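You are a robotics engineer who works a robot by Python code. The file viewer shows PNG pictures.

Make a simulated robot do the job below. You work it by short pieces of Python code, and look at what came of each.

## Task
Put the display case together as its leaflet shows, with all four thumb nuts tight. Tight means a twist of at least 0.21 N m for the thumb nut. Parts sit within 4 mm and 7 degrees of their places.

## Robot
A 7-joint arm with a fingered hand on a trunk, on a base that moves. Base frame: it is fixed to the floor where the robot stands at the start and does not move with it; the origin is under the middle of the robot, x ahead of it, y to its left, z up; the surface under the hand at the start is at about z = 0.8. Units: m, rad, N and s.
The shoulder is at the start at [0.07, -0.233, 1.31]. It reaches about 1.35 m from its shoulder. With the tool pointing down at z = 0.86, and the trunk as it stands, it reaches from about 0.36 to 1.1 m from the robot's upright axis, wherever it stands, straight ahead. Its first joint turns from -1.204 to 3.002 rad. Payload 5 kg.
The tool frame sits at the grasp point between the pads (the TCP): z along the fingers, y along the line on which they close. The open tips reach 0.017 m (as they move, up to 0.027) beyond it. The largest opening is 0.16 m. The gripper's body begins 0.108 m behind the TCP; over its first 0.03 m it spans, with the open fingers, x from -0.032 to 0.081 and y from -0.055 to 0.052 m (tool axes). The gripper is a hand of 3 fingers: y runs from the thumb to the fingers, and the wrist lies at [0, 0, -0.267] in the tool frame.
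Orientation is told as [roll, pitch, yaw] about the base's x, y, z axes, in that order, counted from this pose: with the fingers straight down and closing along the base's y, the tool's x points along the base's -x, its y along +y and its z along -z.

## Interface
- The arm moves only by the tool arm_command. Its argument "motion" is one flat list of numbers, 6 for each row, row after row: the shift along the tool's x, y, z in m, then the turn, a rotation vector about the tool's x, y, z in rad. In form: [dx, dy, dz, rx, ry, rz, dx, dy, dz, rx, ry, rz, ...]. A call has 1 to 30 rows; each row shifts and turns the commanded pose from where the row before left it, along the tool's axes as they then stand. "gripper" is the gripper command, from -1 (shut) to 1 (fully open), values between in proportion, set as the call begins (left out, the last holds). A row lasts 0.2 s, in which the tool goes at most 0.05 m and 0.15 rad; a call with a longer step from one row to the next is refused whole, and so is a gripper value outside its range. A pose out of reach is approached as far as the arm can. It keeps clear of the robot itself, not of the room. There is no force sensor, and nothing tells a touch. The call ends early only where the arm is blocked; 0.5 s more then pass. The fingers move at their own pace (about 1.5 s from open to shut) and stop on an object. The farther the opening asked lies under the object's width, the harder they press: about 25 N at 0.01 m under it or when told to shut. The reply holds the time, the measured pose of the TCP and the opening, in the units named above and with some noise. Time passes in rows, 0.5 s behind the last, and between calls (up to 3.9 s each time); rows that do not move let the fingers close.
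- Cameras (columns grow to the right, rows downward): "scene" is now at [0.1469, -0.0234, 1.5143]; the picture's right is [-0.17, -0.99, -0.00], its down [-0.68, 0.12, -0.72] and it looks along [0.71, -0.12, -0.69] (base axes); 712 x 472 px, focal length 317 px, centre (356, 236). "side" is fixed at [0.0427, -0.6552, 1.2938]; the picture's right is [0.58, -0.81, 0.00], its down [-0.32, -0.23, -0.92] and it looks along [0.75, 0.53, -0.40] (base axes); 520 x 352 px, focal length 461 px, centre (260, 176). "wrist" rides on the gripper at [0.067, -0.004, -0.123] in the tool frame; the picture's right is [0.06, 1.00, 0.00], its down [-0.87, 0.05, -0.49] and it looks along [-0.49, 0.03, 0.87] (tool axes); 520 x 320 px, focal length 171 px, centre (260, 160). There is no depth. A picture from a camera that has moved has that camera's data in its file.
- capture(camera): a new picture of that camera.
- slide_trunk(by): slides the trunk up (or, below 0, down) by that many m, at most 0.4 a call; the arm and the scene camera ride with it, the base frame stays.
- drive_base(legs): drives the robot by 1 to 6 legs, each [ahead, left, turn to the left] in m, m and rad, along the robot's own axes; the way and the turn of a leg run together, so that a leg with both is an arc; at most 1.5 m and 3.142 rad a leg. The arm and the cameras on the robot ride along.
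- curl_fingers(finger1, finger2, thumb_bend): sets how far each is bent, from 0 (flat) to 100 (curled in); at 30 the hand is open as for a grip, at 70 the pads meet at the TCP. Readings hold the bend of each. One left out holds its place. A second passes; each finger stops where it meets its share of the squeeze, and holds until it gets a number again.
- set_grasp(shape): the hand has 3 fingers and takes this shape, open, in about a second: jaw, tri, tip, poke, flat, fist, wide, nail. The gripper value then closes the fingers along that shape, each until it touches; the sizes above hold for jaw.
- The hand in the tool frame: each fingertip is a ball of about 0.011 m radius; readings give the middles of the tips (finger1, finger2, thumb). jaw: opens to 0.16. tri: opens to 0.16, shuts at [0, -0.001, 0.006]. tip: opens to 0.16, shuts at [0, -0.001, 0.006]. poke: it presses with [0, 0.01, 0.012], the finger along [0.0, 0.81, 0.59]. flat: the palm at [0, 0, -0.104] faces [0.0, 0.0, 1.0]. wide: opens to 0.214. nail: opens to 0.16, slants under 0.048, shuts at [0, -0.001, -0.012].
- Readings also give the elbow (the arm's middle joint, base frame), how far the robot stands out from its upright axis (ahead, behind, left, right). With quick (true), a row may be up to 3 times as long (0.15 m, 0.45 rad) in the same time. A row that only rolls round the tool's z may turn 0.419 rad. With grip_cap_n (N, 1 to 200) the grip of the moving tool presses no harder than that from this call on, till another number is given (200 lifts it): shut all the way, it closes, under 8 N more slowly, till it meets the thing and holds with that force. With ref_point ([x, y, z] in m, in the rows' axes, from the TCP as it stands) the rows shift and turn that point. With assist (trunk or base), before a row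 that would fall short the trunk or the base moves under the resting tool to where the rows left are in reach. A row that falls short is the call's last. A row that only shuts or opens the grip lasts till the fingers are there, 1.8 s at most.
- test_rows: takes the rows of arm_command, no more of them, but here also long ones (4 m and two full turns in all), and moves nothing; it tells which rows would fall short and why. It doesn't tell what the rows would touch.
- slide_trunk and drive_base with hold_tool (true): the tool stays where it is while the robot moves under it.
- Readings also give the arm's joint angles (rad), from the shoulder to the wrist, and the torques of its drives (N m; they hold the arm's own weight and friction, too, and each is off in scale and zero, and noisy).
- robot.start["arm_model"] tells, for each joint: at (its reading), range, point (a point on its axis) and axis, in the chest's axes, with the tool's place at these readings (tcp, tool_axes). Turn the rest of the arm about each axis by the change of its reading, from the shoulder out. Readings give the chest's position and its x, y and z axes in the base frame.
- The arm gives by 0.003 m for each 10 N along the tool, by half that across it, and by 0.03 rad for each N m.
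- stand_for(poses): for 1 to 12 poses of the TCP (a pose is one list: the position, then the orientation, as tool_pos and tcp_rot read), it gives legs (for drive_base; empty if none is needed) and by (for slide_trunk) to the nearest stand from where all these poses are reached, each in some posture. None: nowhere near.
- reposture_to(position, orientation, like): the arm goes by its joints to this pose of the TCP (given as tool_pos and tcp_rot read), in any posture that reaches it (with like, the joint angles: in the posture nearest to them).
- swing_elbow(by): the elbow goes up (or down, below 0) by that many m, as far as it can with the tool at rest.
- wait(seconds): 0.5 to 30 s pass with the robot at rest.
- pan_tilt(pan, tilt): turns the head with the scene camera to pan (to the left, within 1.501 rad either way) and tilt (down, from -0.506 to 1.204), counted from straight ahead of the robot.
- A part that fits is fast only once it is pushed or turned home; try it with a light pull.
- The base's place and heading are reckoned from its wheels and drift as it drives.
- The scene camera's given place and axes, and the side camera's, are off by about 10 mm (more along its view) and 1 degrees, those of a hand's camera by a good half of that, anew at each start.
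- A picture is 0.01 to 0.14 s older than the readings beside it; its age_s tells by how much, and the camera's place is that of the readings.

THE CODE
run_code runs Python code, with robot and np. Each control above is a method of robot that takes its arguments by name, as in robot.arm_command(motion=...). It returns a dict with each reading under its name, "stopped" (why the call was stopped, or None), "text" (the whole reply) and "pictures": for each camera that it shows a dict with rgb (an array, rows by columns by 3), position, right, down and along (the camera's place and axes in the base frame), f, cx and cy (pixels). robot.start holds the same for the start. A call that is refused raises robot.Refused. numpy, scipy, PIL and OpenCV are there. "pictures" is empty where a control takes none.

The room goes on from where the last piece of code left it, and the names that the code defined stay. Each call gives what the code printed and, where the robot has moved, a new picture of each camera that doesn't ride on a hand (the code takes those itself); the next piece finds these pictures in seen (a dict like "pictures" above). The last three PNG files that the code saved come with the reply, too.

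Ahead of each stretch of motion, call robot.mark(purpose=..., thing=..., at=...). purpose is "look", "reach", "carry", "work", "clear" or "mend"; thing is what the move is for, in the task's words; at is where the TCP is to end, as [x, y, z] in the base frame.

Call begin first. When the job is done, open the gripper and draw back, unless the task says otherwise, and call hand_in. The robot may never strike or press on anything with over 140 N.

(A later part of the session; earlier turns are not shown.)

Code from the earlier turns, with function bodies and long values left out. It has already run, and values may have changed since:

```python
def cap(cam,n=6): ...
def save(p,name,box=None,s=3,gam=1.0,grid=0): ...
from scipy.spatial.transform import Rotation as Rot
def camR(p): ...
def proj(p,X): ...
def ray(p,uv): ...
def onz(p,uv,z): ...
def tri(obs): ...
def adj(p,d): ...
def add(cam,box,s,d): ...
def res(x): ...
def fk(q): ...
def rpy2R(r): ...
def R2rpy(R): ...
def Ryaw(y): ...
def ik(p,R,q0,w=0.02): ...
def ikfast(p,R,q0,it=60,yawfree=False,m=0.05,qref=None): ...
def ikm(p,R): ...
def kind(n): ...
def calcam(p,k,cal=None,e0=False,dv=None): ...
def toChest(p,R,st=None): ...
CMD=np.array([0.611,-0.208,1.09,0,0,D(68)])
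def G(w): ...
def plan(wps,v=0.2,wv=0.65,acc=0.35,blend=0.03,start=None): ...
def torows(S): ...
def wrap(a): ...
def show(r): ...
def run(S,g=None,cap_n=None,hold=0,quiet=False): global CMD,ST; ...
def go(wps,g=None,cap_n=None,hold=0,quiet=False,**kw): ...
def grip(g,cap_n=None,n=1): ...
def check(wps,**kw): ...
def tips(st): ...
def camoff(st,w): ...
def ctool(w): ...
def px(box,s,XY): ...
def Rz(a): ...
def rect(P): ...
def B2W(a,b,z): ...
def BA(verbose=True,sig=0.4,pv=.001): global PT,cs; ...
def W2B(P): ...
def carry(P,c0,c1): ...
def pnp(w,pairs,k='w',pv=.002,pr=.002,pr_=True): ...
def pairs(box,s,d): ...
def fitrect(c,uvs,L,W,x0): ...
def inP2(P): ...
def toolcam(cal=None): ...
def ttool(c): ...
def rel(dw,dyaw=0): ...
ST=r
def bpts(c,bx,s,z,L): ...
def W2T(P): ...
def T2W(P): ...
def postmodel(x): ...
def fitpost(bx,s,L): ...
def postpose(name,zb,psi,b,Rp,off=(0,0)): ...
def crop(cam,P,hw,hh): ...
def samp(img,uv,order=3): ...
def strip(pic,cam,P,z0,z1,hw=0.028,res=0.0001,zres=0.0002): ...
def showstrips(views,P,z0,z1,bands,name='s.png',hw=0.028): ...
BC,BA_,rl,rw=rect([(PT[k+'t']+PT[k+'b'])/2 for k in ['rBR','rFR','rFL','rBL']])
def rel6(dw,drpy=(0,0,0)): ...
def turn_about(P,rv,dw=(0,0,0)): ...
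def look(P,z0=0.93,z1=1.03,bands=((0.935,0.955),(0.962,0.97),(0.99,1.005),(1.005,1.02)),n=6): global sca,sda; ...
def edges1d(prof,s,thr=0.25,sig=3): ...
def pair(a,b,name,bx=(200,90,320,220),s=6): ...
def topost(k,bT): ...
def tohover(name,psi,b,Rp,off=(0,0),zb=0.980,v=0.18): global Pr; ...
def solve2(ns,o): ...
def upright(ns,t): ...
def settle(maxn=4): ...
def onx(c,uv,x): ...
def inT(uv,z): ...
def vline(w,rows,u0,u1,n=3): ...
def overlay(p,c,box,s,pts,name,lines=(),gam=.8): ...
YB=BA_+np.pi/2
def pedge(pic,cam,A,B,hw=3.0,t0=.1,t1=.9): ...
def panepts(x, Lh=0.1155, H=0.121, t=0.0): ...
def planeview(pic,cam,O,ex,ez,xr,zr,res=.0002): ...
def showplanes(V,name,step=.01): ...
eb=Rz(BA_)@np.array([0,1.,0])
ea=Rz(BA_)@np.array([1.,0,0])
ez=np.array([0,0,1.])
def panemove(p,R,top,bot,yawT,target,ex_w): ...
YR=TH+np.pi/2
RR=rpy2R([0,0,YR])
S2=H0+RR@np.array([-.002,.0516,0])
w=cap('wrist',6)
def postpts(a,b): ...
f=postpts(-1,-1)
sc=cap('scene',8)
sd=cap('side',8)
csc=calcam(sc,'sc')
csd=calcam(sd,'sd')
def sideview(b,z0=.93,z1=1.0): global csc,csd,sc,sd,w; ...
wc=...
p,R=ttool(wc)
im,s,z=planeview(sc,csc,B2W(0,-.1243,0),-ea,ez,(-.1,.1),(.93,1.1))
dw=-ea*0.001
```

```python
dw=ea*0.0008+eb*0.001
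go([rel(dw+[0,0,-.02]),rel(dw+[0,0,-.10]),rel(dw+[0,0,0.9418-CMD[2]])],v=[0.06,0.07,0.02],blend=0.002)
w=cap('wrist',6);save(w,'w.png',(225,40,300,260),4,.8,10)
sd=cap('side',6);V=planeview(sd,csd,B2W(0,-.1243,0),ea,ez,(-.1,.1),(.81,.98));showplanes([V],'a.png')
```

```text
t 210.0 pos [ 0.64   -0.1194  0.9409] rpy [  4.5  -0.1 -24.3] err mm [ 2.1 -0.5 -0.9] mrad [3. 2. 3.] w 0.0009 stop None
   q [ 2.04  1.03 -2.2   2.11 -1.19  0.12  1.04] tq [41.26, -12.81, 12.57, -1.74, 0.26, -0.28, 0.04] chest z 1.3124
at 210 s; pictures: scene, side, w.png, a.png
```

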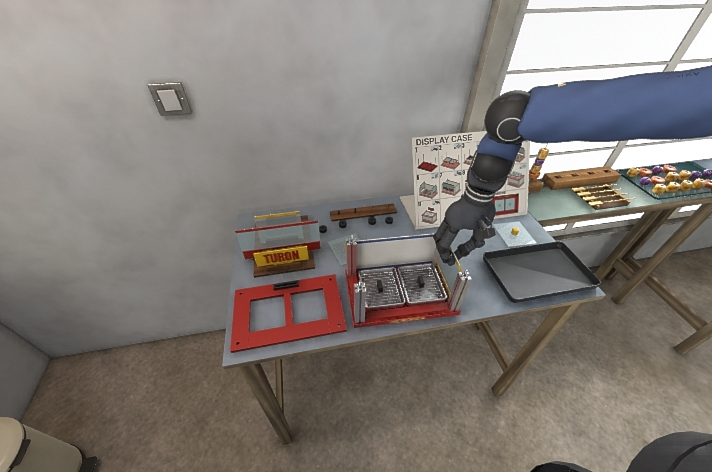

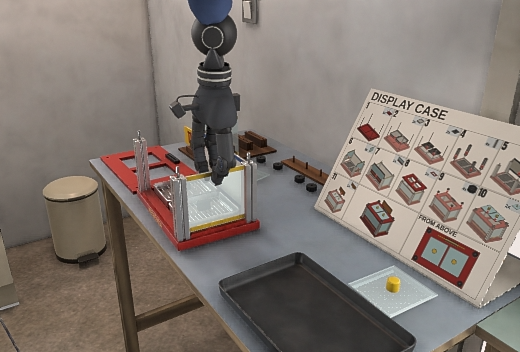

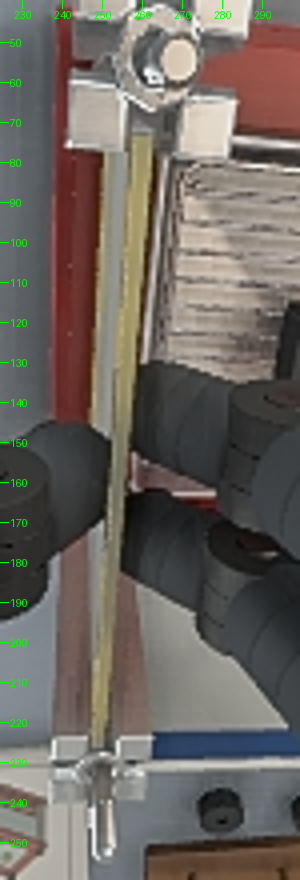

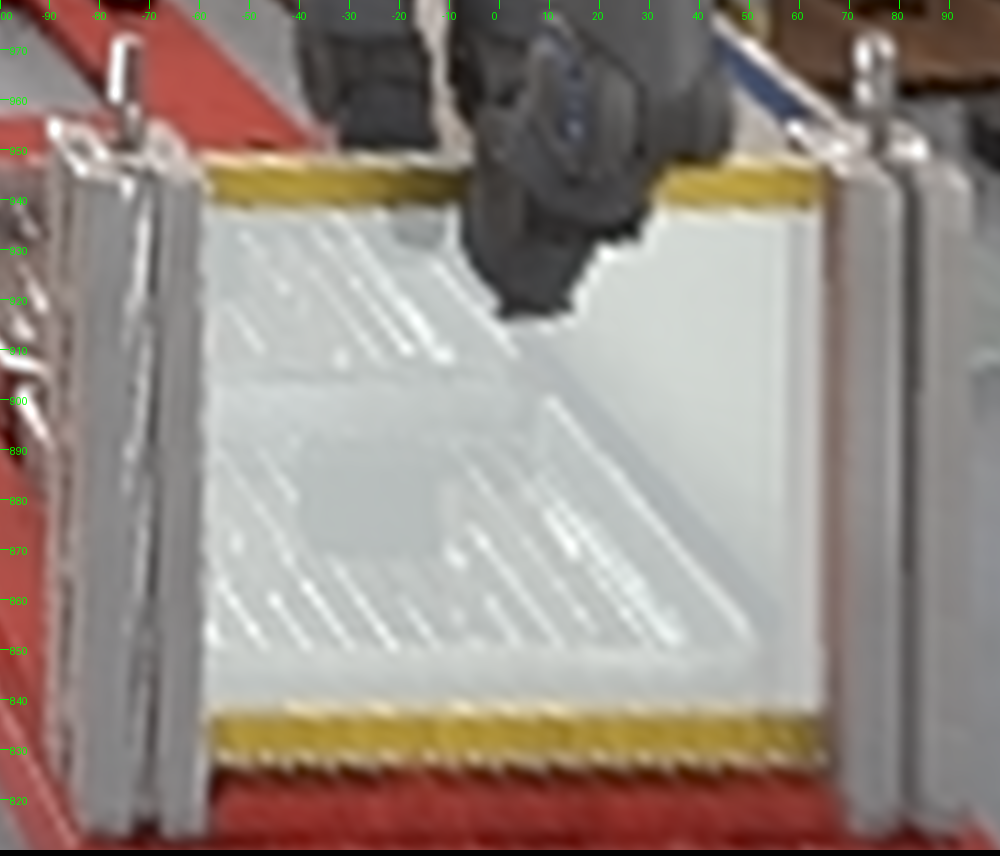

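```python
robot.mark(purpose='clear',thing='side pane',at=[float(CMD[0]),float(CMD[1]),1.0])
run(np.array([CMD]),g=G(0.018),hold=2,quiet=True);print(ST['gripper_width'])
S1=S2+RR@np.array([-.001,.0513,0])
wps=[rel((0,0,1.025-CMD[2])),np.r_[S1[:2],1.01,0,0,YR],np.r_[S1[:2],0.945,0,0,YR],np.r_[S1[:2],0.921,0,0,YR]]
kw=dict(blend=[0.025,0.04,0.005,0],v=[.15,.22,.15,.06]);check(wps,**kw)
robot.mark(purpose='reach',thing='side pane',at=[float(S1[0]),float(S1[1]),0.921])
go(wps,**kw)
w=cap('wrist',6);save(w,'w.png',(200,0,360,260),4,.8,10)
vline(w,[75,100,130,185,215],245,270)
```

```text
0.0178
22 rows; every row is in reach
t 216.2 pos [1.057  0.1856 0.9192] rpy [ 0.2  0.1 68.3] err mm [ 2.2  0.3 -1.8] mrad [4. 2. 3.] w 0.0178 stop None
   q [ 1.87  0.03 -2.22  1.26 -1.04  0.46 -0.33] tq [67.85, 3.68, 9.72, -7.49, 0.12, -0.17, 0.02] chest z 1.311
75.5 260.9(+6) 268.9(-8)
100.5 251.2(+2) 257.9(-3) 259.1(+4) 261.9(+2) 267.0(-6) 268.3(+2)
130.5 250.0(+3) 255.9(-3) 257.1(+3) 259.6(+2) 262.8(+1) 264.1(-4) 267.2(-2)
185.5 254.2(-1) 256.4(+1) 258.9(+2) 260.1(-2) 261.2(+1)
215.5 253.9(+5) 255.9(+4) 257.1(-8)
at 216 s; pictures: scene, side, w.png
```

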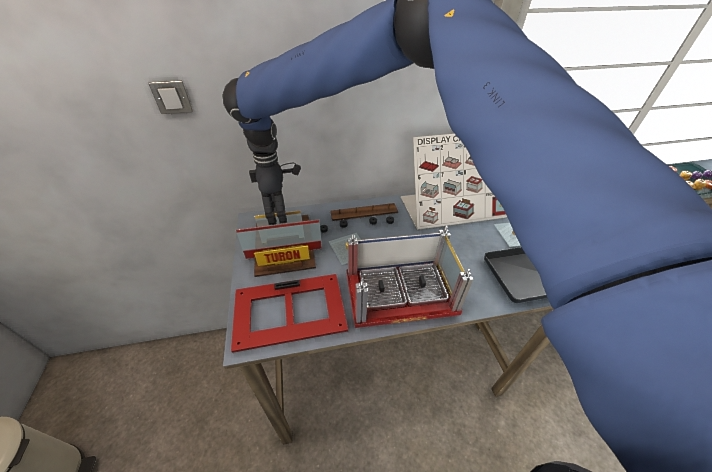

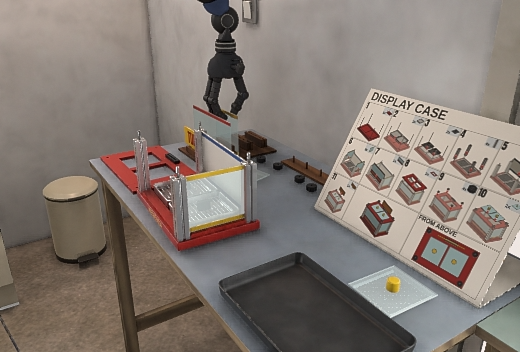

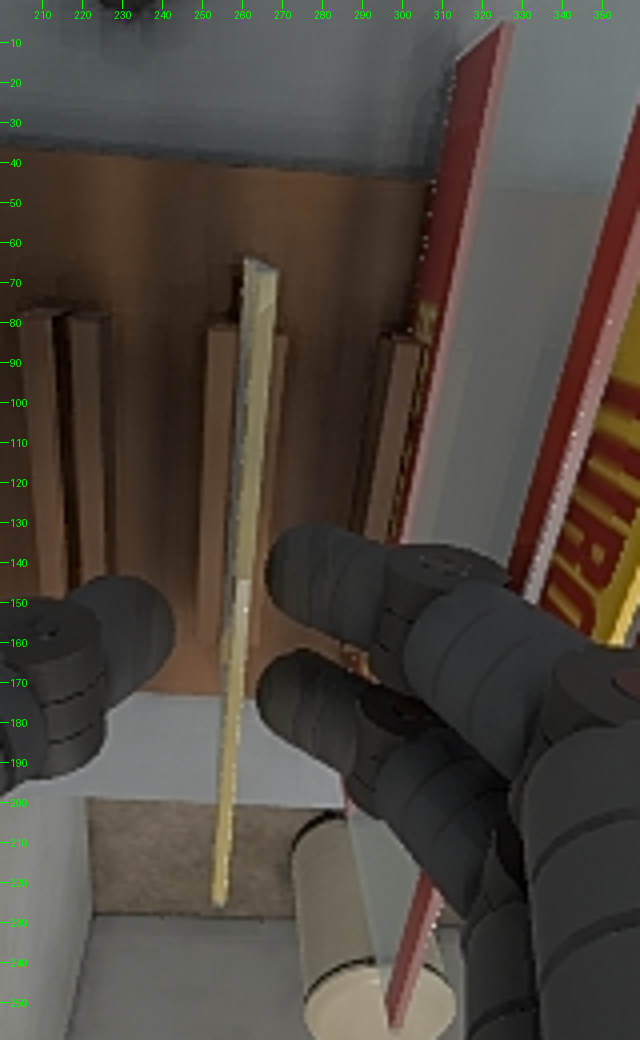

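```python
print(inT((266.3,66.5),-.008),inT((254.2,226.3),-.008),'front',inT((298,256.5),-.008),inT((354,60),-.008),'bot',inT((314,14),.112))
go([rel(RR@np.array([.001,.0028,0]))],v=0.03,quiet=True)
run(np.array([CMD]),g=-1,hold=3);settle()
w=cap('wrist',4)
vline(w,[75,100,215],245,270)
T=B2W(-.002,.1243,1.092)
wps=[rel((0,0,0.04)),rel((0,0,1.108-CMD[2])),np.r_[T[:2]+[.02,.012],1.108,.06,0,BA_+.12],np.r_[T,.065,0,BA_+.012]]
kw=dict(v=[0.08,0.18,0.22,.1],blend=[0.01,0.04,0.01,0]);check(wps,**kw)
robot.mark(purpose='carry',thing='side pane',at=[float(T[0]),float(T[1]),0.942])
go(wps,**kw)
sideview(.1243,.93,1.11)
```

```text
[ 0.0681  0.0032 -0.008 ] [-0.0678  0.0026 -0.008 ] front [-0.1149  0.0536 -0.008 ] [ 0.0744  0.0522 -0.008 ] bot [0.1169 0.0537 0.112 ]
t 218.2 pos [1.0541 0.186  0.9208] rpy [ 0.2  0.1 68.4] err mm [ 2.3  0.6 -0.2] mrad [3. 1. 5.] w 0.0 stop None
   q [ 1.87  0.03 -2.21  1.28 -1.04  0.46 -0.32] tq [68.85, 4.21, 10.29, -7.12, 0.03, -0.27, -0.08] chest z 1.311
218.7 0.0 [[0.015, 0.0098, 0.0061], [-0.0147, 0.0095, 0.0058], [0.0003, -0.0102, 0.0038]]
75.5 258.1(+6) 261.1(+2) 263.9(-6)
100.5 248.8(+2) 255.6(-2) 257.0(+7) 261.9(-6)
215.5 249.9(+6) 251.9(+2) 253.0(-7)
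23 rows; every row is in reach
t 223.8 pos [0.7486 0.105  1.0922] rpy [  3.7   0.2 -24.9] err mm [ 1.6 -1.   0.2] mrad [ 0.  3. -5.] w 0.0 stop None
   q [ 2.1   0.62 -1.94  2.12 -1.24  0.34  1.51] tq [50.41, -5.71, 13.2, -5.64, 0.25, -0.29, -0.07] chest z 1.3102
0.98 -68.6(+6) -65.6(-3) | 53.6(+1) 63.4(+1) 66.2(-2) 82.2(-1) 86.4(-1) 91.2(-1)
0.958 -78.4(+5) -75.8(-10) -73.0(+6) | 68.6(+2) 71.8(-8) 75.4(+4)
0.964 -78.0(+11) -75.2(-16) -72.4(+8) | 72.4(-9) 77.2(+7)
0.93 -90.6(+5) -87.8(-3) -74.2(+11) -71.4(-12) -68.6(+5) -59.6(-6) | 52.4(-6) 56.6(+5) 66.0(-2) 75.8(-3) 88.6(+3)
at 224 s; pictures: scene, side, w.png, w2.png, a.png
```

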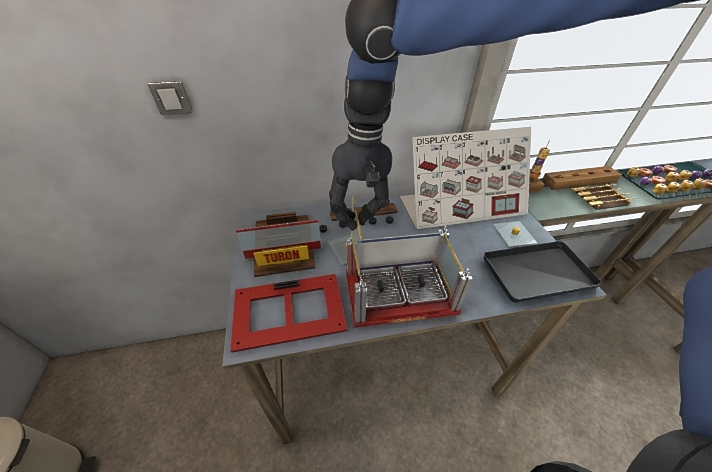

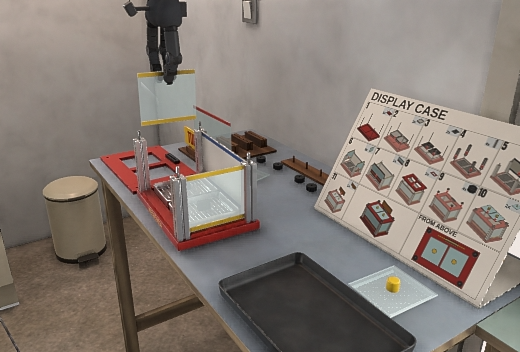

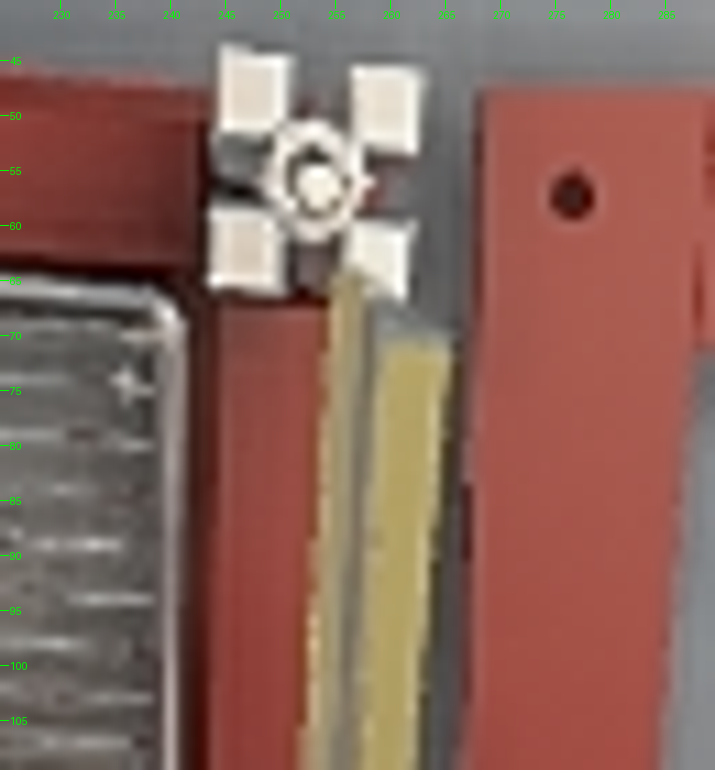

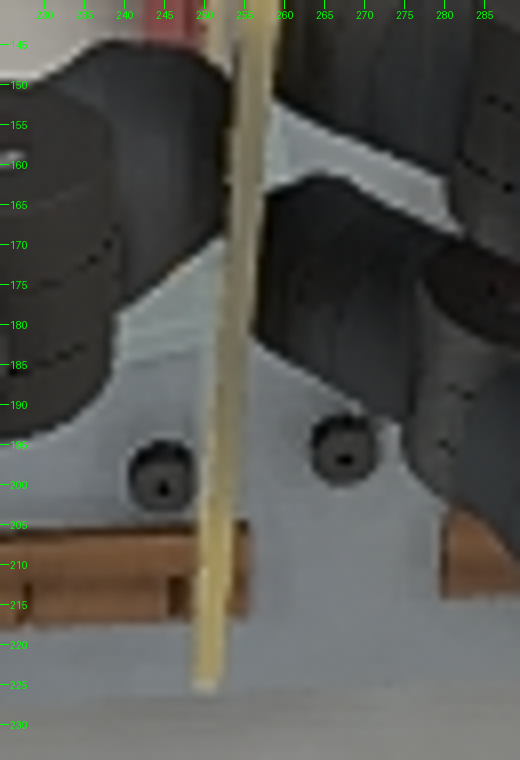

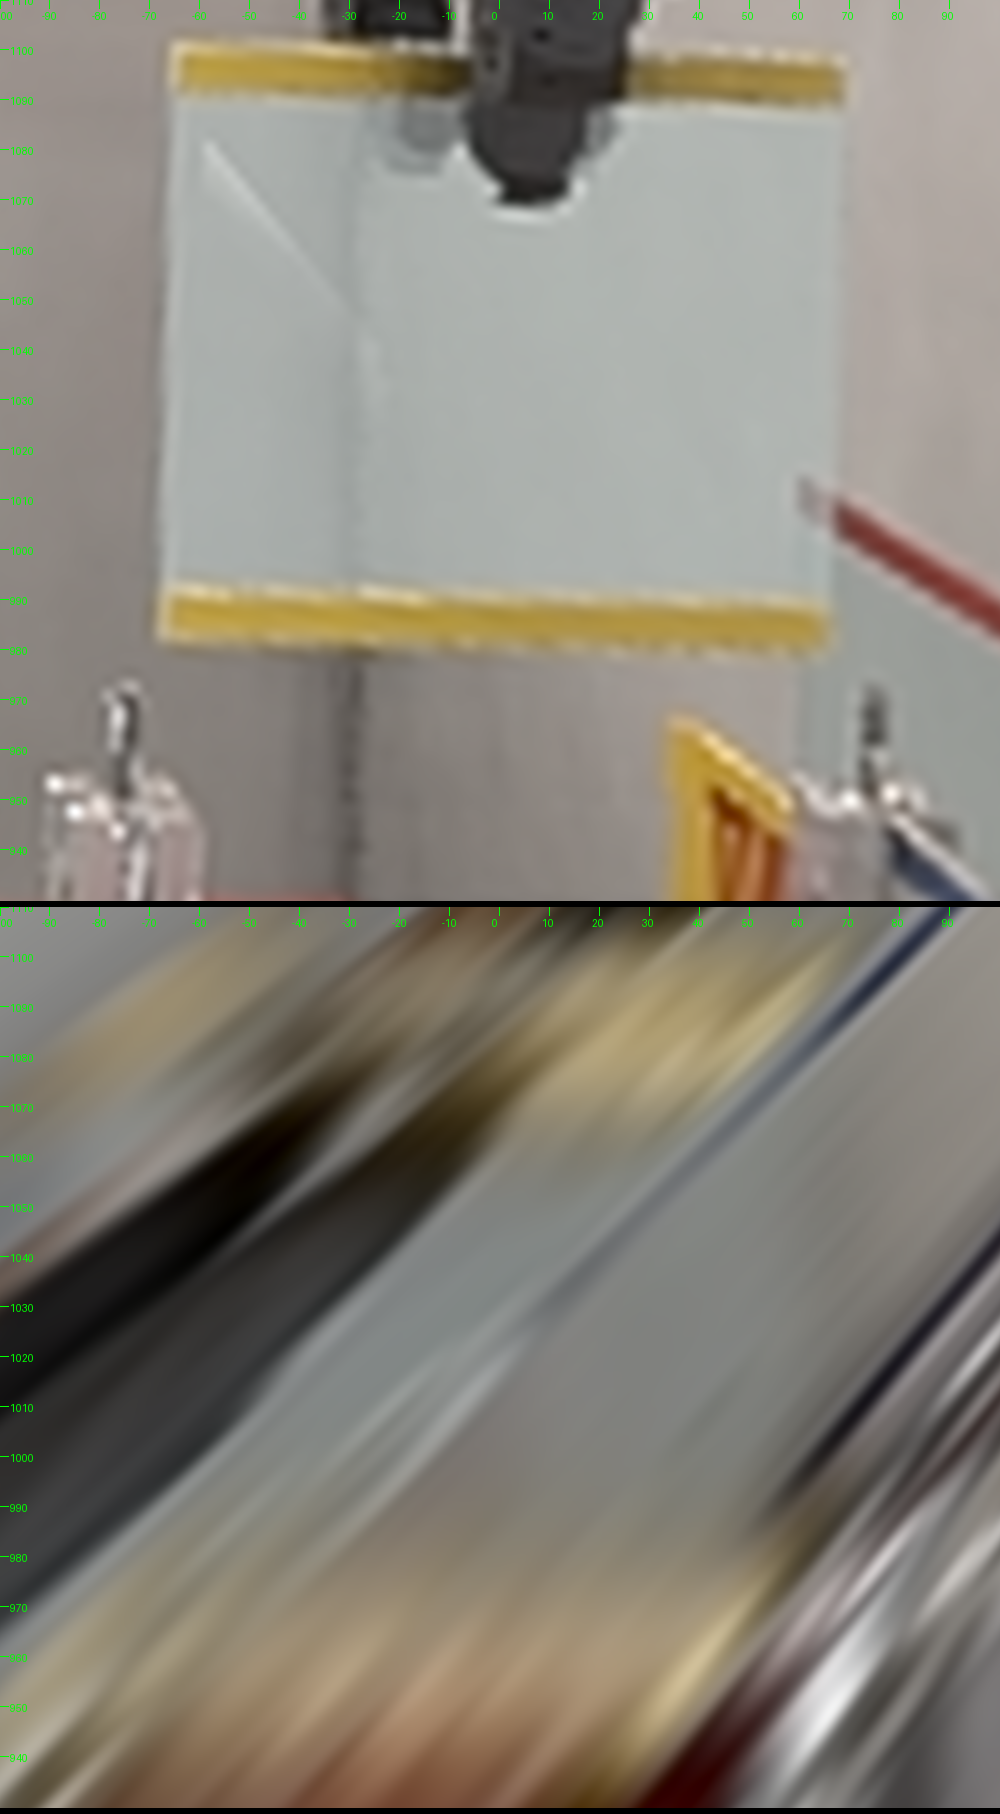

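```python
vline(w,[68,75,85,100,120,140,215],245,272)
f=postpts(-1,1)
wc=pnp(w,[(f(-1,-1),(244.5,43.6)),(f(-1,1),(262.9,45.7)),(f(1,1),(261.5,66.9)),(f(1,-1),(243.3,65.6)),(B2W(-.0745,.1243,.9725),(253.6,56.2))])
p,R=ttool(wc);print(W2B(p),np.degrees(R2rpy(R)),'cmd',W2B(CMD[:3]))
zt=-.0075;zb=zt+.12
print('top',inT((262.7,70.4),zt),inT((250.2,226),zt))
print('bot outer',inT((254.7,64),zb),inT((252.6,95),zb),inT((250.2,143),zb))
im,s,z=planeview(sd,csd,B2W(0,.1243,0),ea,ez,(-.1,.1),(.93,1.11))
for sa,sb in((-.062,-.04),(.04,.062)):
    m=im[:,(s>sa)&(s<sb)].mean(1);print(sa,edges1d(m[::-1],z[::-1]))
for za,zb_ in((1.091,1.098),(1.04,1.06),(.982,.989)):
    m=im[(z>za)&(z<zb_)].mean(0);print(za,edges1d(m[:250],s[:250]),'|',edges1d(m[-250:],s[-250:]))
```

```text
68.5 255.0(+8) 256.2(-3) 258.0(-3) 269.0(+3)
75.5 254.9(+3) 257.7(-3) 259.1(+5) 265.6(-6) 267.4(+3)
85.5 254.0(+6) 256.9(-3) 258.1(+4) 264.9(-8) 268.1(+6)
100.5 253.0(+7) 254.1(-2) 256.0(-4) 257.2(+3) 261.8(+3) 263.1(-7) 268.0(+4)
120.5 252.0(+8) 253.2(-3) 256.9(+4) 261.9(-5)
140.5 251.0(+5) 260.1(-10)
215.5 246.0(-4) 249.3(+5) 253.1(-5) 256.1(+2)
pnp shift mm [ 0.  -0.8 -0.1] mrad [-0.3 -0.1 -0.2] rms 0.32
[0.0017 0.125  1.0926] [  3.8091   0.0828 -24.7694] cmd [-0.002   0.1243  1.092 ]
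top [ 0.0659  0.0013 -0.0075] [-0.0682 -0.0013 -0.0075]
bot outer [ 0.0673 -0.0061  0.1125] [ 0.0325 -0.0071  0.1125] [-0.0349 -0.0078  0.1125]
-0.062 931.0(-2) 981.2(+5) 990.2(+7) 993.2(-3) 1091.4(-5) 1099.2(+5) 1102.2(-4)
0.04 980.2(-4) 988.4(+6) 1089.2(-10) 1098.0(+9)
1.091 -66.6(+5) -64.0(-5) | 68.4(+5)
1.04 -66.8(+6) | 63.4(+0) 67.6(-1) 84.4(-0)
0.982 -68.8(+7) -65.8(-4) | 64.4(+2) 92.0(-2) 96.8(-4)
at 224 s; pictures: none, as the robot has not moved
```

```python
def panemove(p,R,top,bot,yawT,target,ex_w):
    dz=np.array(bot)-np.array(top);dz/=np.linalg.norm(dz);dx=np.array([np.cos(yawT),np.sin(yawT),0]);dx-=dz*(dx@dz);dx/=np.linalg.norm(dx)
    Rp=R@np.c_[dx,np.cross(dz,dx),dz];zt_=np.array([0,0,-1.]);Rt=np.c_[ex_w,np.cross(zt_,ex_w),zt_]
    rv=Rot.from_matrix(Rt@Rp.T).as_rotvec();Pb=p+R@np.array(bot)
    print('bottom now',W2B(Pb),'rv',rv,'shift',target-Pb)
    return turn_about(CMD[:3]+(Pb-p),rv,target-Pb)
T=panemove(p,R,(-.0008,0,-.0075),(.001,-.0059,.1125),.018,B2W(0,.1243,.9545),-ea)
print(T,np.degrees(T[3:]))
T1=T.copy();T1[2]+=0.02
go([T1,T],v=[0.05,0.04],blend=0.004)
sideview(.1243)
```

```text
bottom now [0.0005 0.1265 0.9799] rv [-0.0226 -0.0077  0.0079] shift [-0.0014 -0.0018 -0.0254]
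[ 0.7447  0.1068  1.0666  0.0476 -0.0164 -0.4222] [  2.7279  -0.9391 -24.1882]
t 225.0 pos [0.7472 0.1081 1.0669] rpy [  2.8  -0.8 -24.3] err mm [2.5 1.3 0.3] mrad [ 0.  2. -2.] w 0.0 stop None
   q [ 2.08  0.61 -1.96  2.14 -1.23  0.28  1.52] tq [50.89, -5.59, 12.45, -5.69, 0.2, -0.1, -0.08] chest z 1.3114
0.98 -68.6(+7) | 65.6(-3) 82.0(-1) 86.2(-1) 91.2(-1)
0.958 -78.4(+5) -75.8(-10) -73.0(+6) -69.0(+3) -66.0(-3) | 63.8(+3) 68.6(+2) 71.8(-8) 75.6(+4)
0.964 -78.0(+11) -75.2(-16) -72.4(+8) -68.2(+7) | 65.8(-2) 72.6(-7) 77.4(+7)
0.93 -90.6(+5) -87.8(-3) -74.2(+11) -71.4(-12) -68.6(+5) -59.6(-5) | 52.4(-6) 56.6(+5) 65.8(-2) 76.0(-3) 88.0(+3) 92.4(+4) 97.6(-2)
at 225 s; pictures: scene, side, w.png, w2.png, a.png
```

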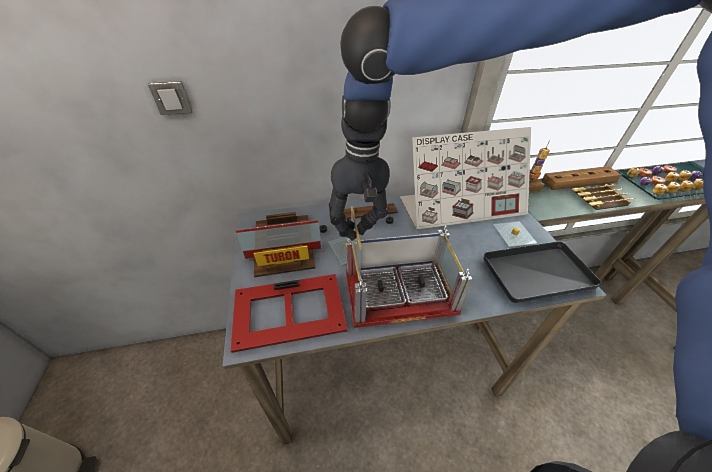

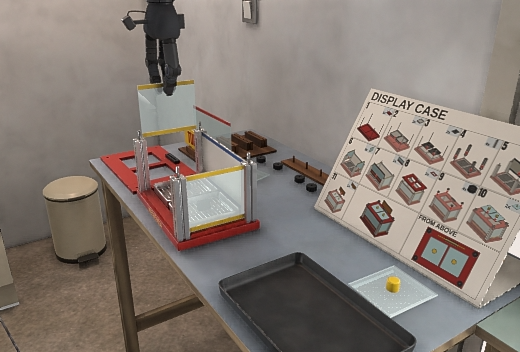

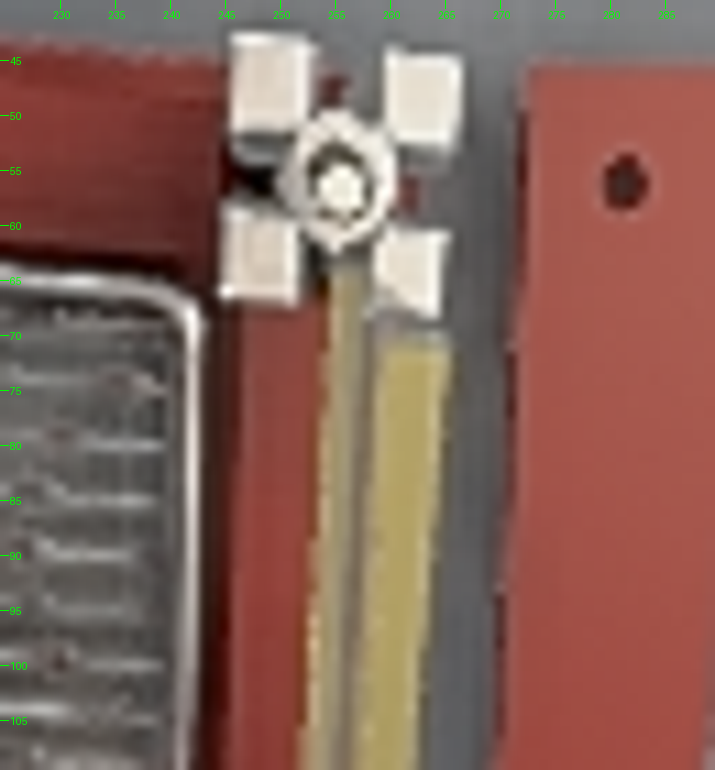

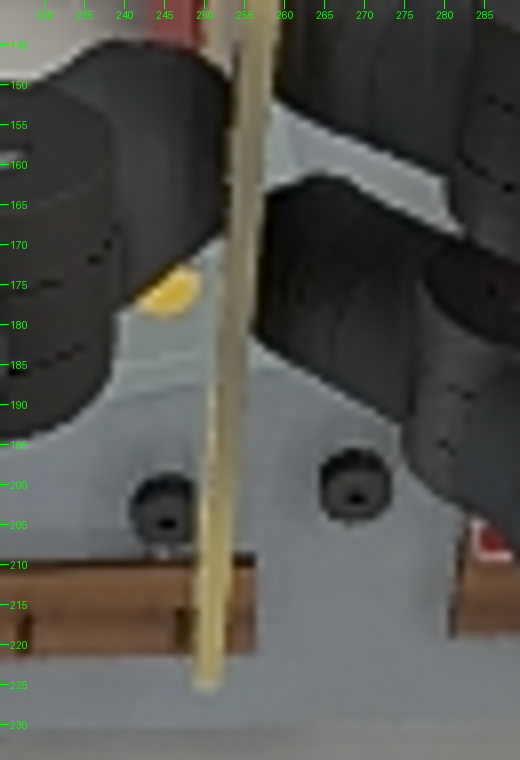

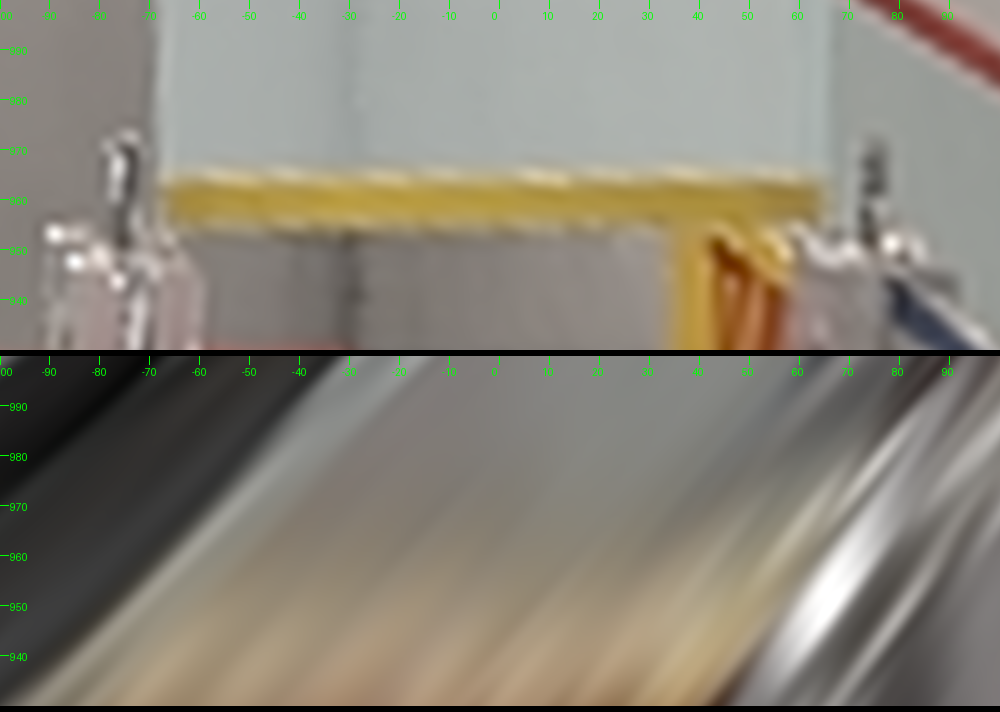

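```python
dw=ea*0.0006-eb*0.0009
go([rel(dw+[0,0,-.001]),rel(dw+[0,0,-.012])],v=0.015,blend=0.0005)
sideview(.1243)
```

```text
t 226.2 pos [0.7469 0.1046 1.0545] rpy [  2.8  -0.7 -24.3] err mm [ 2.  -1.1 -0.1] mrad [ 0.  3. -2.] w 0.0 stop None
   q [ 2.06  0.61 -1.96  2.14 -1.23  0.26  1.52] tq [51.08, -4.09, 12.86, -4.8, 0.26, -0.27, -0.03] chest z 1.3113
0.98 -66.8(+6) | 68.0(-3) 82.0(-1) 86.4(-1) 91.2(-1)
0.958 -78.4(+5) -75.6(-9) -72.8(+6) -66.6(+8) | 66.4(-2) 71.8(-8) 75.2(+5)
0.964 -78.0(+11) -75.2(-16) -72.4(+8) -66.8(+6) | 66.8(-3) 72.4(-7) 77.4(+7)
0.93 -90.6(+5) -87.8(-3) -74.2(+11) -71.4(-12) -68.6(+5) -59.6(-5) | 52.2(-6) 56.2(+5) 65.4(-2) 76.0(-4) 92.4(+4) 97.6(-2)
at 226 s; pictures: scene, side, w.png, w2.png, a.png
```

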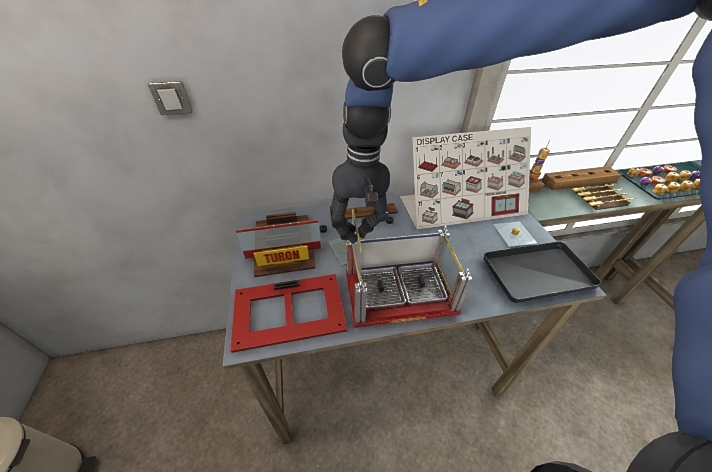

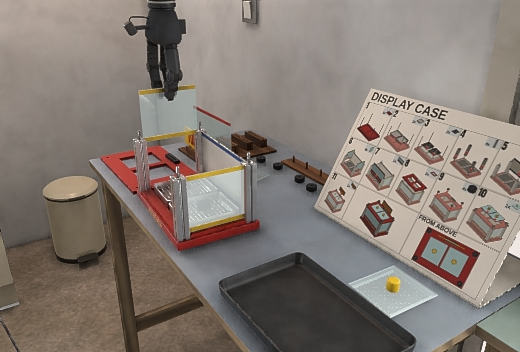

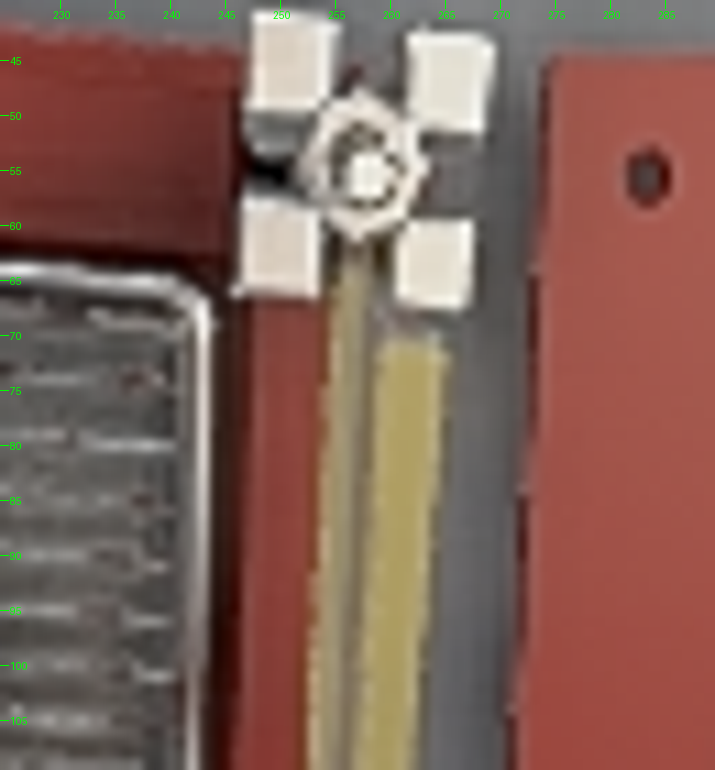

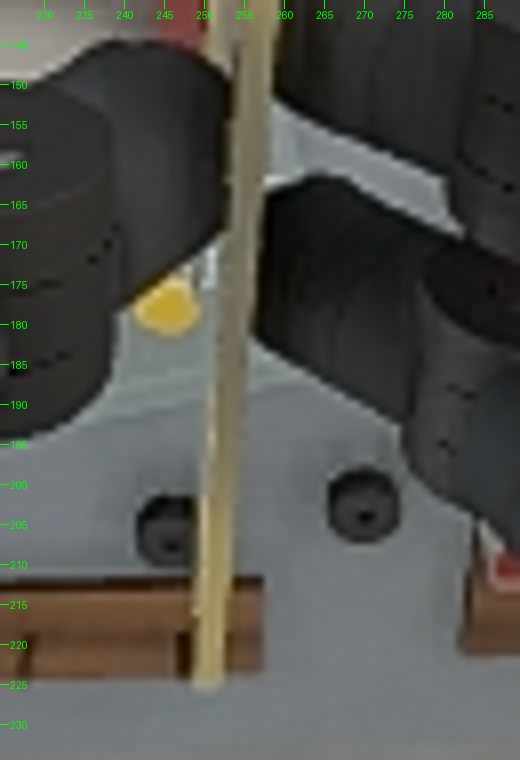

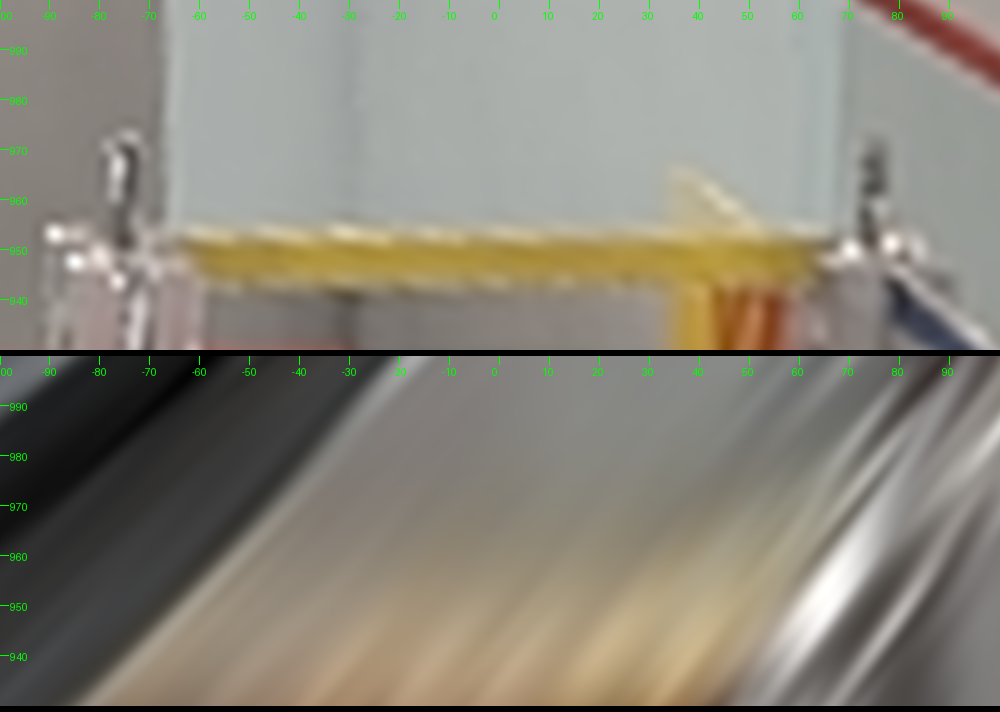

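```python
dw=eb*0.0004
go([rel(dw+[0,0,-.102]),rel(dw+[0,0,0.9395-CMD[2]])],v=[0.07,0.02],blend=0.002)
w=cap('wrist',6);save(w,'w.png',(225,40,300,260),4,.8,10)
sd=cap('side',6);V=planeview(sd,csd,B2W(0,.1243,0),ea,ez,(-.1,.1),(.81,.98));showplanes([V],'a.png')
```

```text
t 228.9 pos [0.7464 0.1072 0.9409] rpy [  2.6  -0.7 -24.2] err mm [1.3 1.1 1.4] mrad [-2.  3. -1.] w 0.0 stop None
   q [ 1.9   0.59 -2.04  2.12 -1.15  0.08  1.51] tq [48.21, -3.5, 10.49, -1.8, 0.19, 0.15, 0.03] chest z 1.3119
at 229 s; pictures: scene, side, w.png, a.png
```

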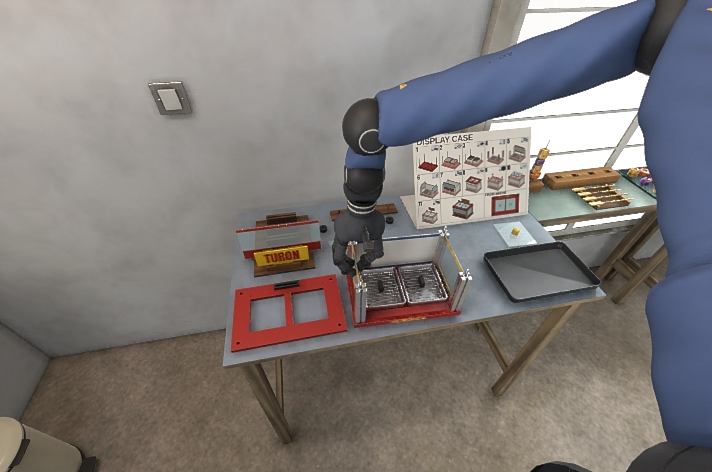

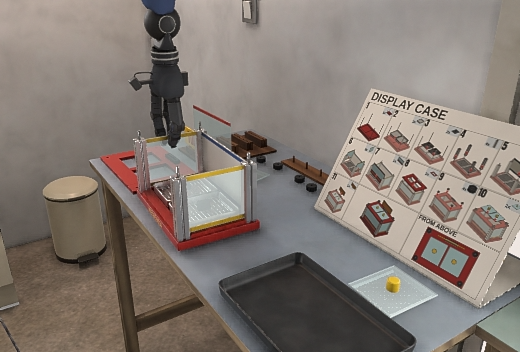

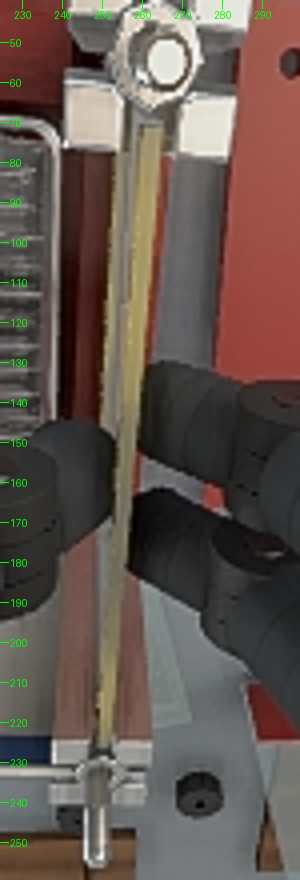

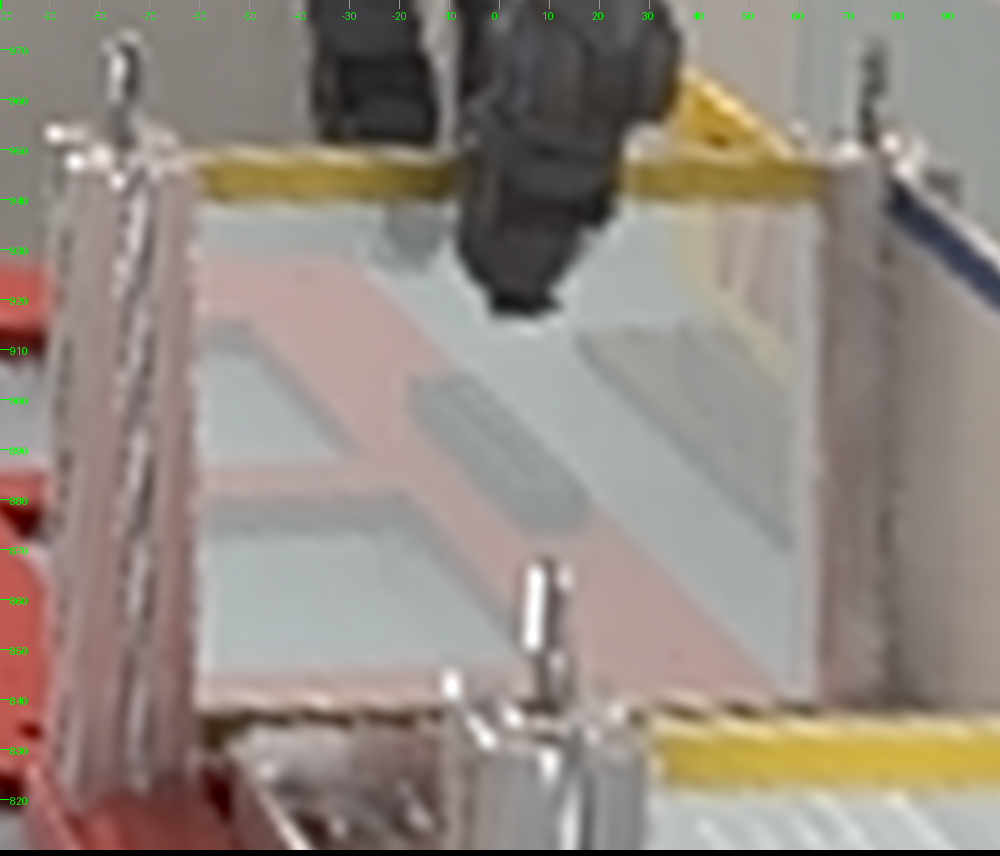

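```python
robot.mark(purpose='clear',thing='side pane',at=[float(CMD[0]),float(CMD[1]),1.0])
run(np.array([CMD]),g=G(0.018),hold=2,quiet=True);print(ST['gripper_width'])
FP=S1+RR@np.array([.001,.0528,0])
wps=[rel((0,0,1.025-CMD[2])),np.r_[FP[:2],1.01,0,0,YR],np.r_[FP[:2],0.945,0,0,YR],np.r_[FP[:2],0.921,0,0,YR]]
kw=dict(blend=[0.025,0.04,0.005,0],v=[.15,.22,.15,.06]);check(wps,**kw)
robot.mark(purpose='reach',thing='front pane',at=[float(FP[0]),float(FP[1]),0.921])
go(wps,**kw)
w=cap('wrist',6);save(w,'w.png',(200,0,400,270),4,.8,10)
vline(w,[25,75,100,130,185,215,245],243,272)
```

```text
0.0181
22 rows; every row is in reach
t 235.2 pos [1.0074 0.2034 0.9217] rpy [ 0.3  0.1 68.3] err mm [ 2.  -0.7  0.7] mrad [5. 1. 3.] w 0.0184 stop None
   q [ 1.91  0.07 -2.21  1.44 -1.    0.4  -0.22] tq [66.27, 2.87, 11.19, -6.64, 0.02, -0.11, -0.05] chest z 1.3097
25.5 259.0(-1) 262.2(+1) 263.6(+1) 266.1(+1) 271.0(-3)
75.5 259.9(+4) 265.8(+3) 267.1(-7)
100.5 256.9(-3) 258.4(+4) 263.8(+2) 265.0(-6) 269.1(-2)
130.5 249.4(+2) 255.0(-3) 256.9(+5) 263.0(-4) 266.5(-1)
185.5 253.0(-2) 254.2(+1) 255.9(+1) 258.1(+2) 268.9(+1) 270.2(-2)
215.5 252.0(+2) 254.7(+2) 256.1(-4) 267.0(+4) 268.2(-1)
245.5 249.9(+1) 251.0(-1) 252.2(+1) 254.0(-1) 268.1(+1) 269.9(-3)
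at 235 s; pictures: scene, side, w.png
```

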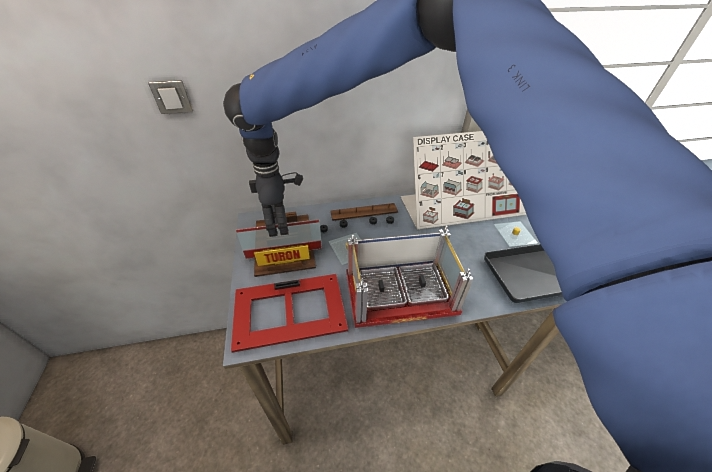

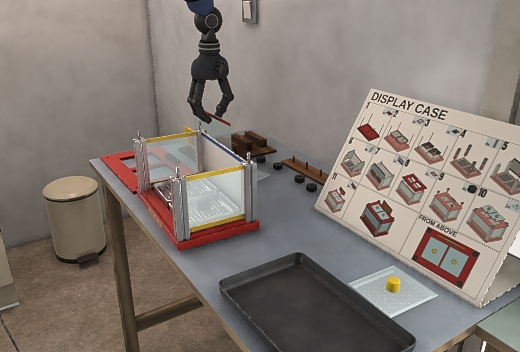

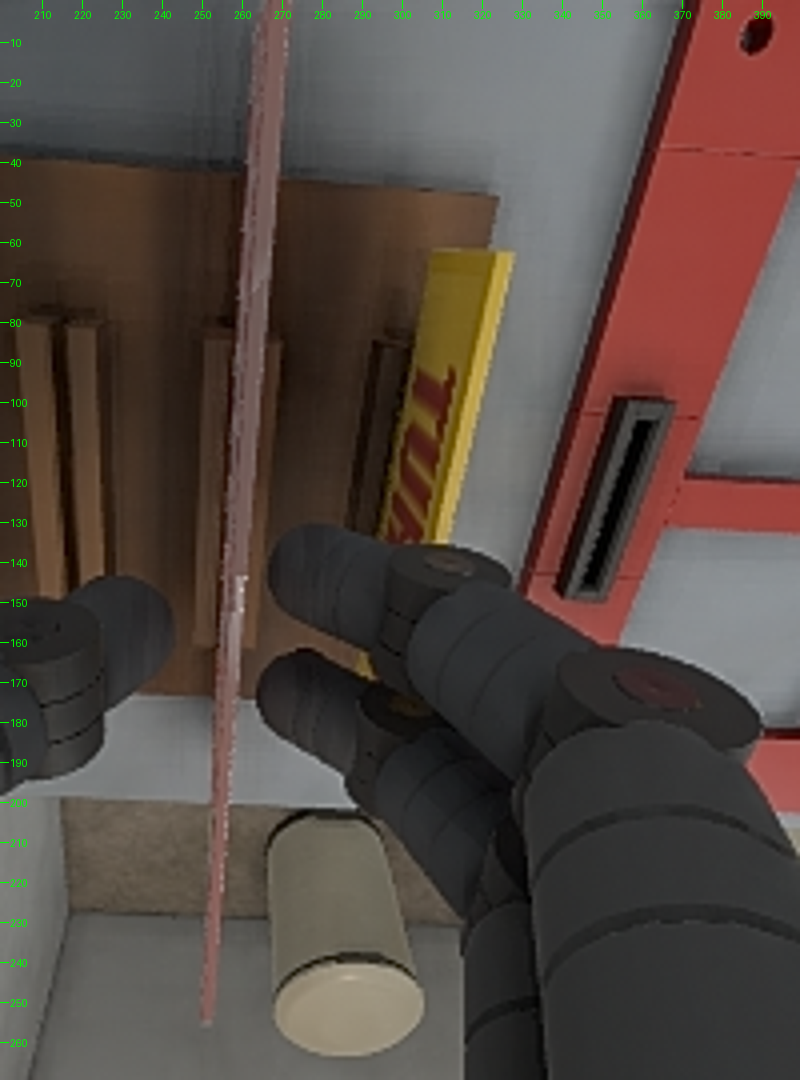

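```python
wFP=w
print(inT((251,255.6),-.0065),inT((267.5,25),-.0065),inT((262,100),-.0065))
go([rel(RR@np.array([0,.002,0]))],v=0.03,quiet=True)
run(np.array([CMD]),g=-1,hold=3);settle()
T=B2W(-.0745-.001,0,1.094)
wps=[rel((0,0,0.04)),rel((0,0,1.108-CMD[2])),np.r_[T[:2]+[.02,.01],1.108,.045,0,YB],np.r_[T,.05,0,YB+.008]]
kw=dict(v=[0.08,0.18,0.22,.1],blend=[0.01,0.04,0.01,0]);check(wps,**kw)
robot.mark(purpose='carry',thing='front pane',at=[float(T[0]),float(T[1]),0.942])
go(wps,**kw)
def frontview(a,z0=.93,z1=1.0):
    global sc,sd,csc,csd,w
    w=cap('wrist',6);save(w,'w.png',(235,0,295,60),11,.8,5);save(w,'w2.png',(225,140,285,265),8,.8,5)
    sc=cap('scene',8);sd=cap('side',8);csc=calcam(sc,'sc');csd=calcam(sd,'sd')
    V=planeview(sc,csc,B2W(a,0,0),-eb,ez,(-.15,.15),(z0,z1));V2=planeview(sd,csd,B2W(a,0,0),-eb,ez,(-.15,.15),(z0,z1));showplanes([V,V2],'a.png')
    return V,V2
V,V2=frontview(-.0745,.93,1.11)
```

```text
[-0.1186  0.0013 -0.0065] [ 0.0871  0.0023 -0.0065] [ 0.0493  0.002  -0.0065]
t 237.3 pos [1.0071 0.2058 0.9197] rpy [ 0.3  0.1 68.3] err mm [ 3.5  1.  -1.3] mrad [5. 1. 3.] w 0.0 stop None
   q [ 1.91  0.07 -2.21  1.45 -1.    0.4  -0.21] tq [67.32, 4.08, 11.78, -7.19, 0.06, -0.19, 0.01] chest z 1.3097
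237.8 0.0 [[0.015, 0.0097, 0.0057], [-0.0156, 0.0095, 0.0051], [0.0005, -0.0098, 0.0037]]
18 rows; every row is in reach
t 242.0 pos [0.6299 0.0254 1.094 ] rpy [ 2.9 -0.2 65.2] err mm [2.5 0.3 0. ] mrad [ 0. -4.  1.] w 0.0 stop None
   q [ 2.35  0.77 -2.22  2.3  -1.18  0.4  -0.12] tq [41.92, -13.21, 11.24, -6.51, -0.21, -0.02, -0.02] chest z 1.3122
at 242 s; pictures: scene, side, w.png, w2.png, a.png
```

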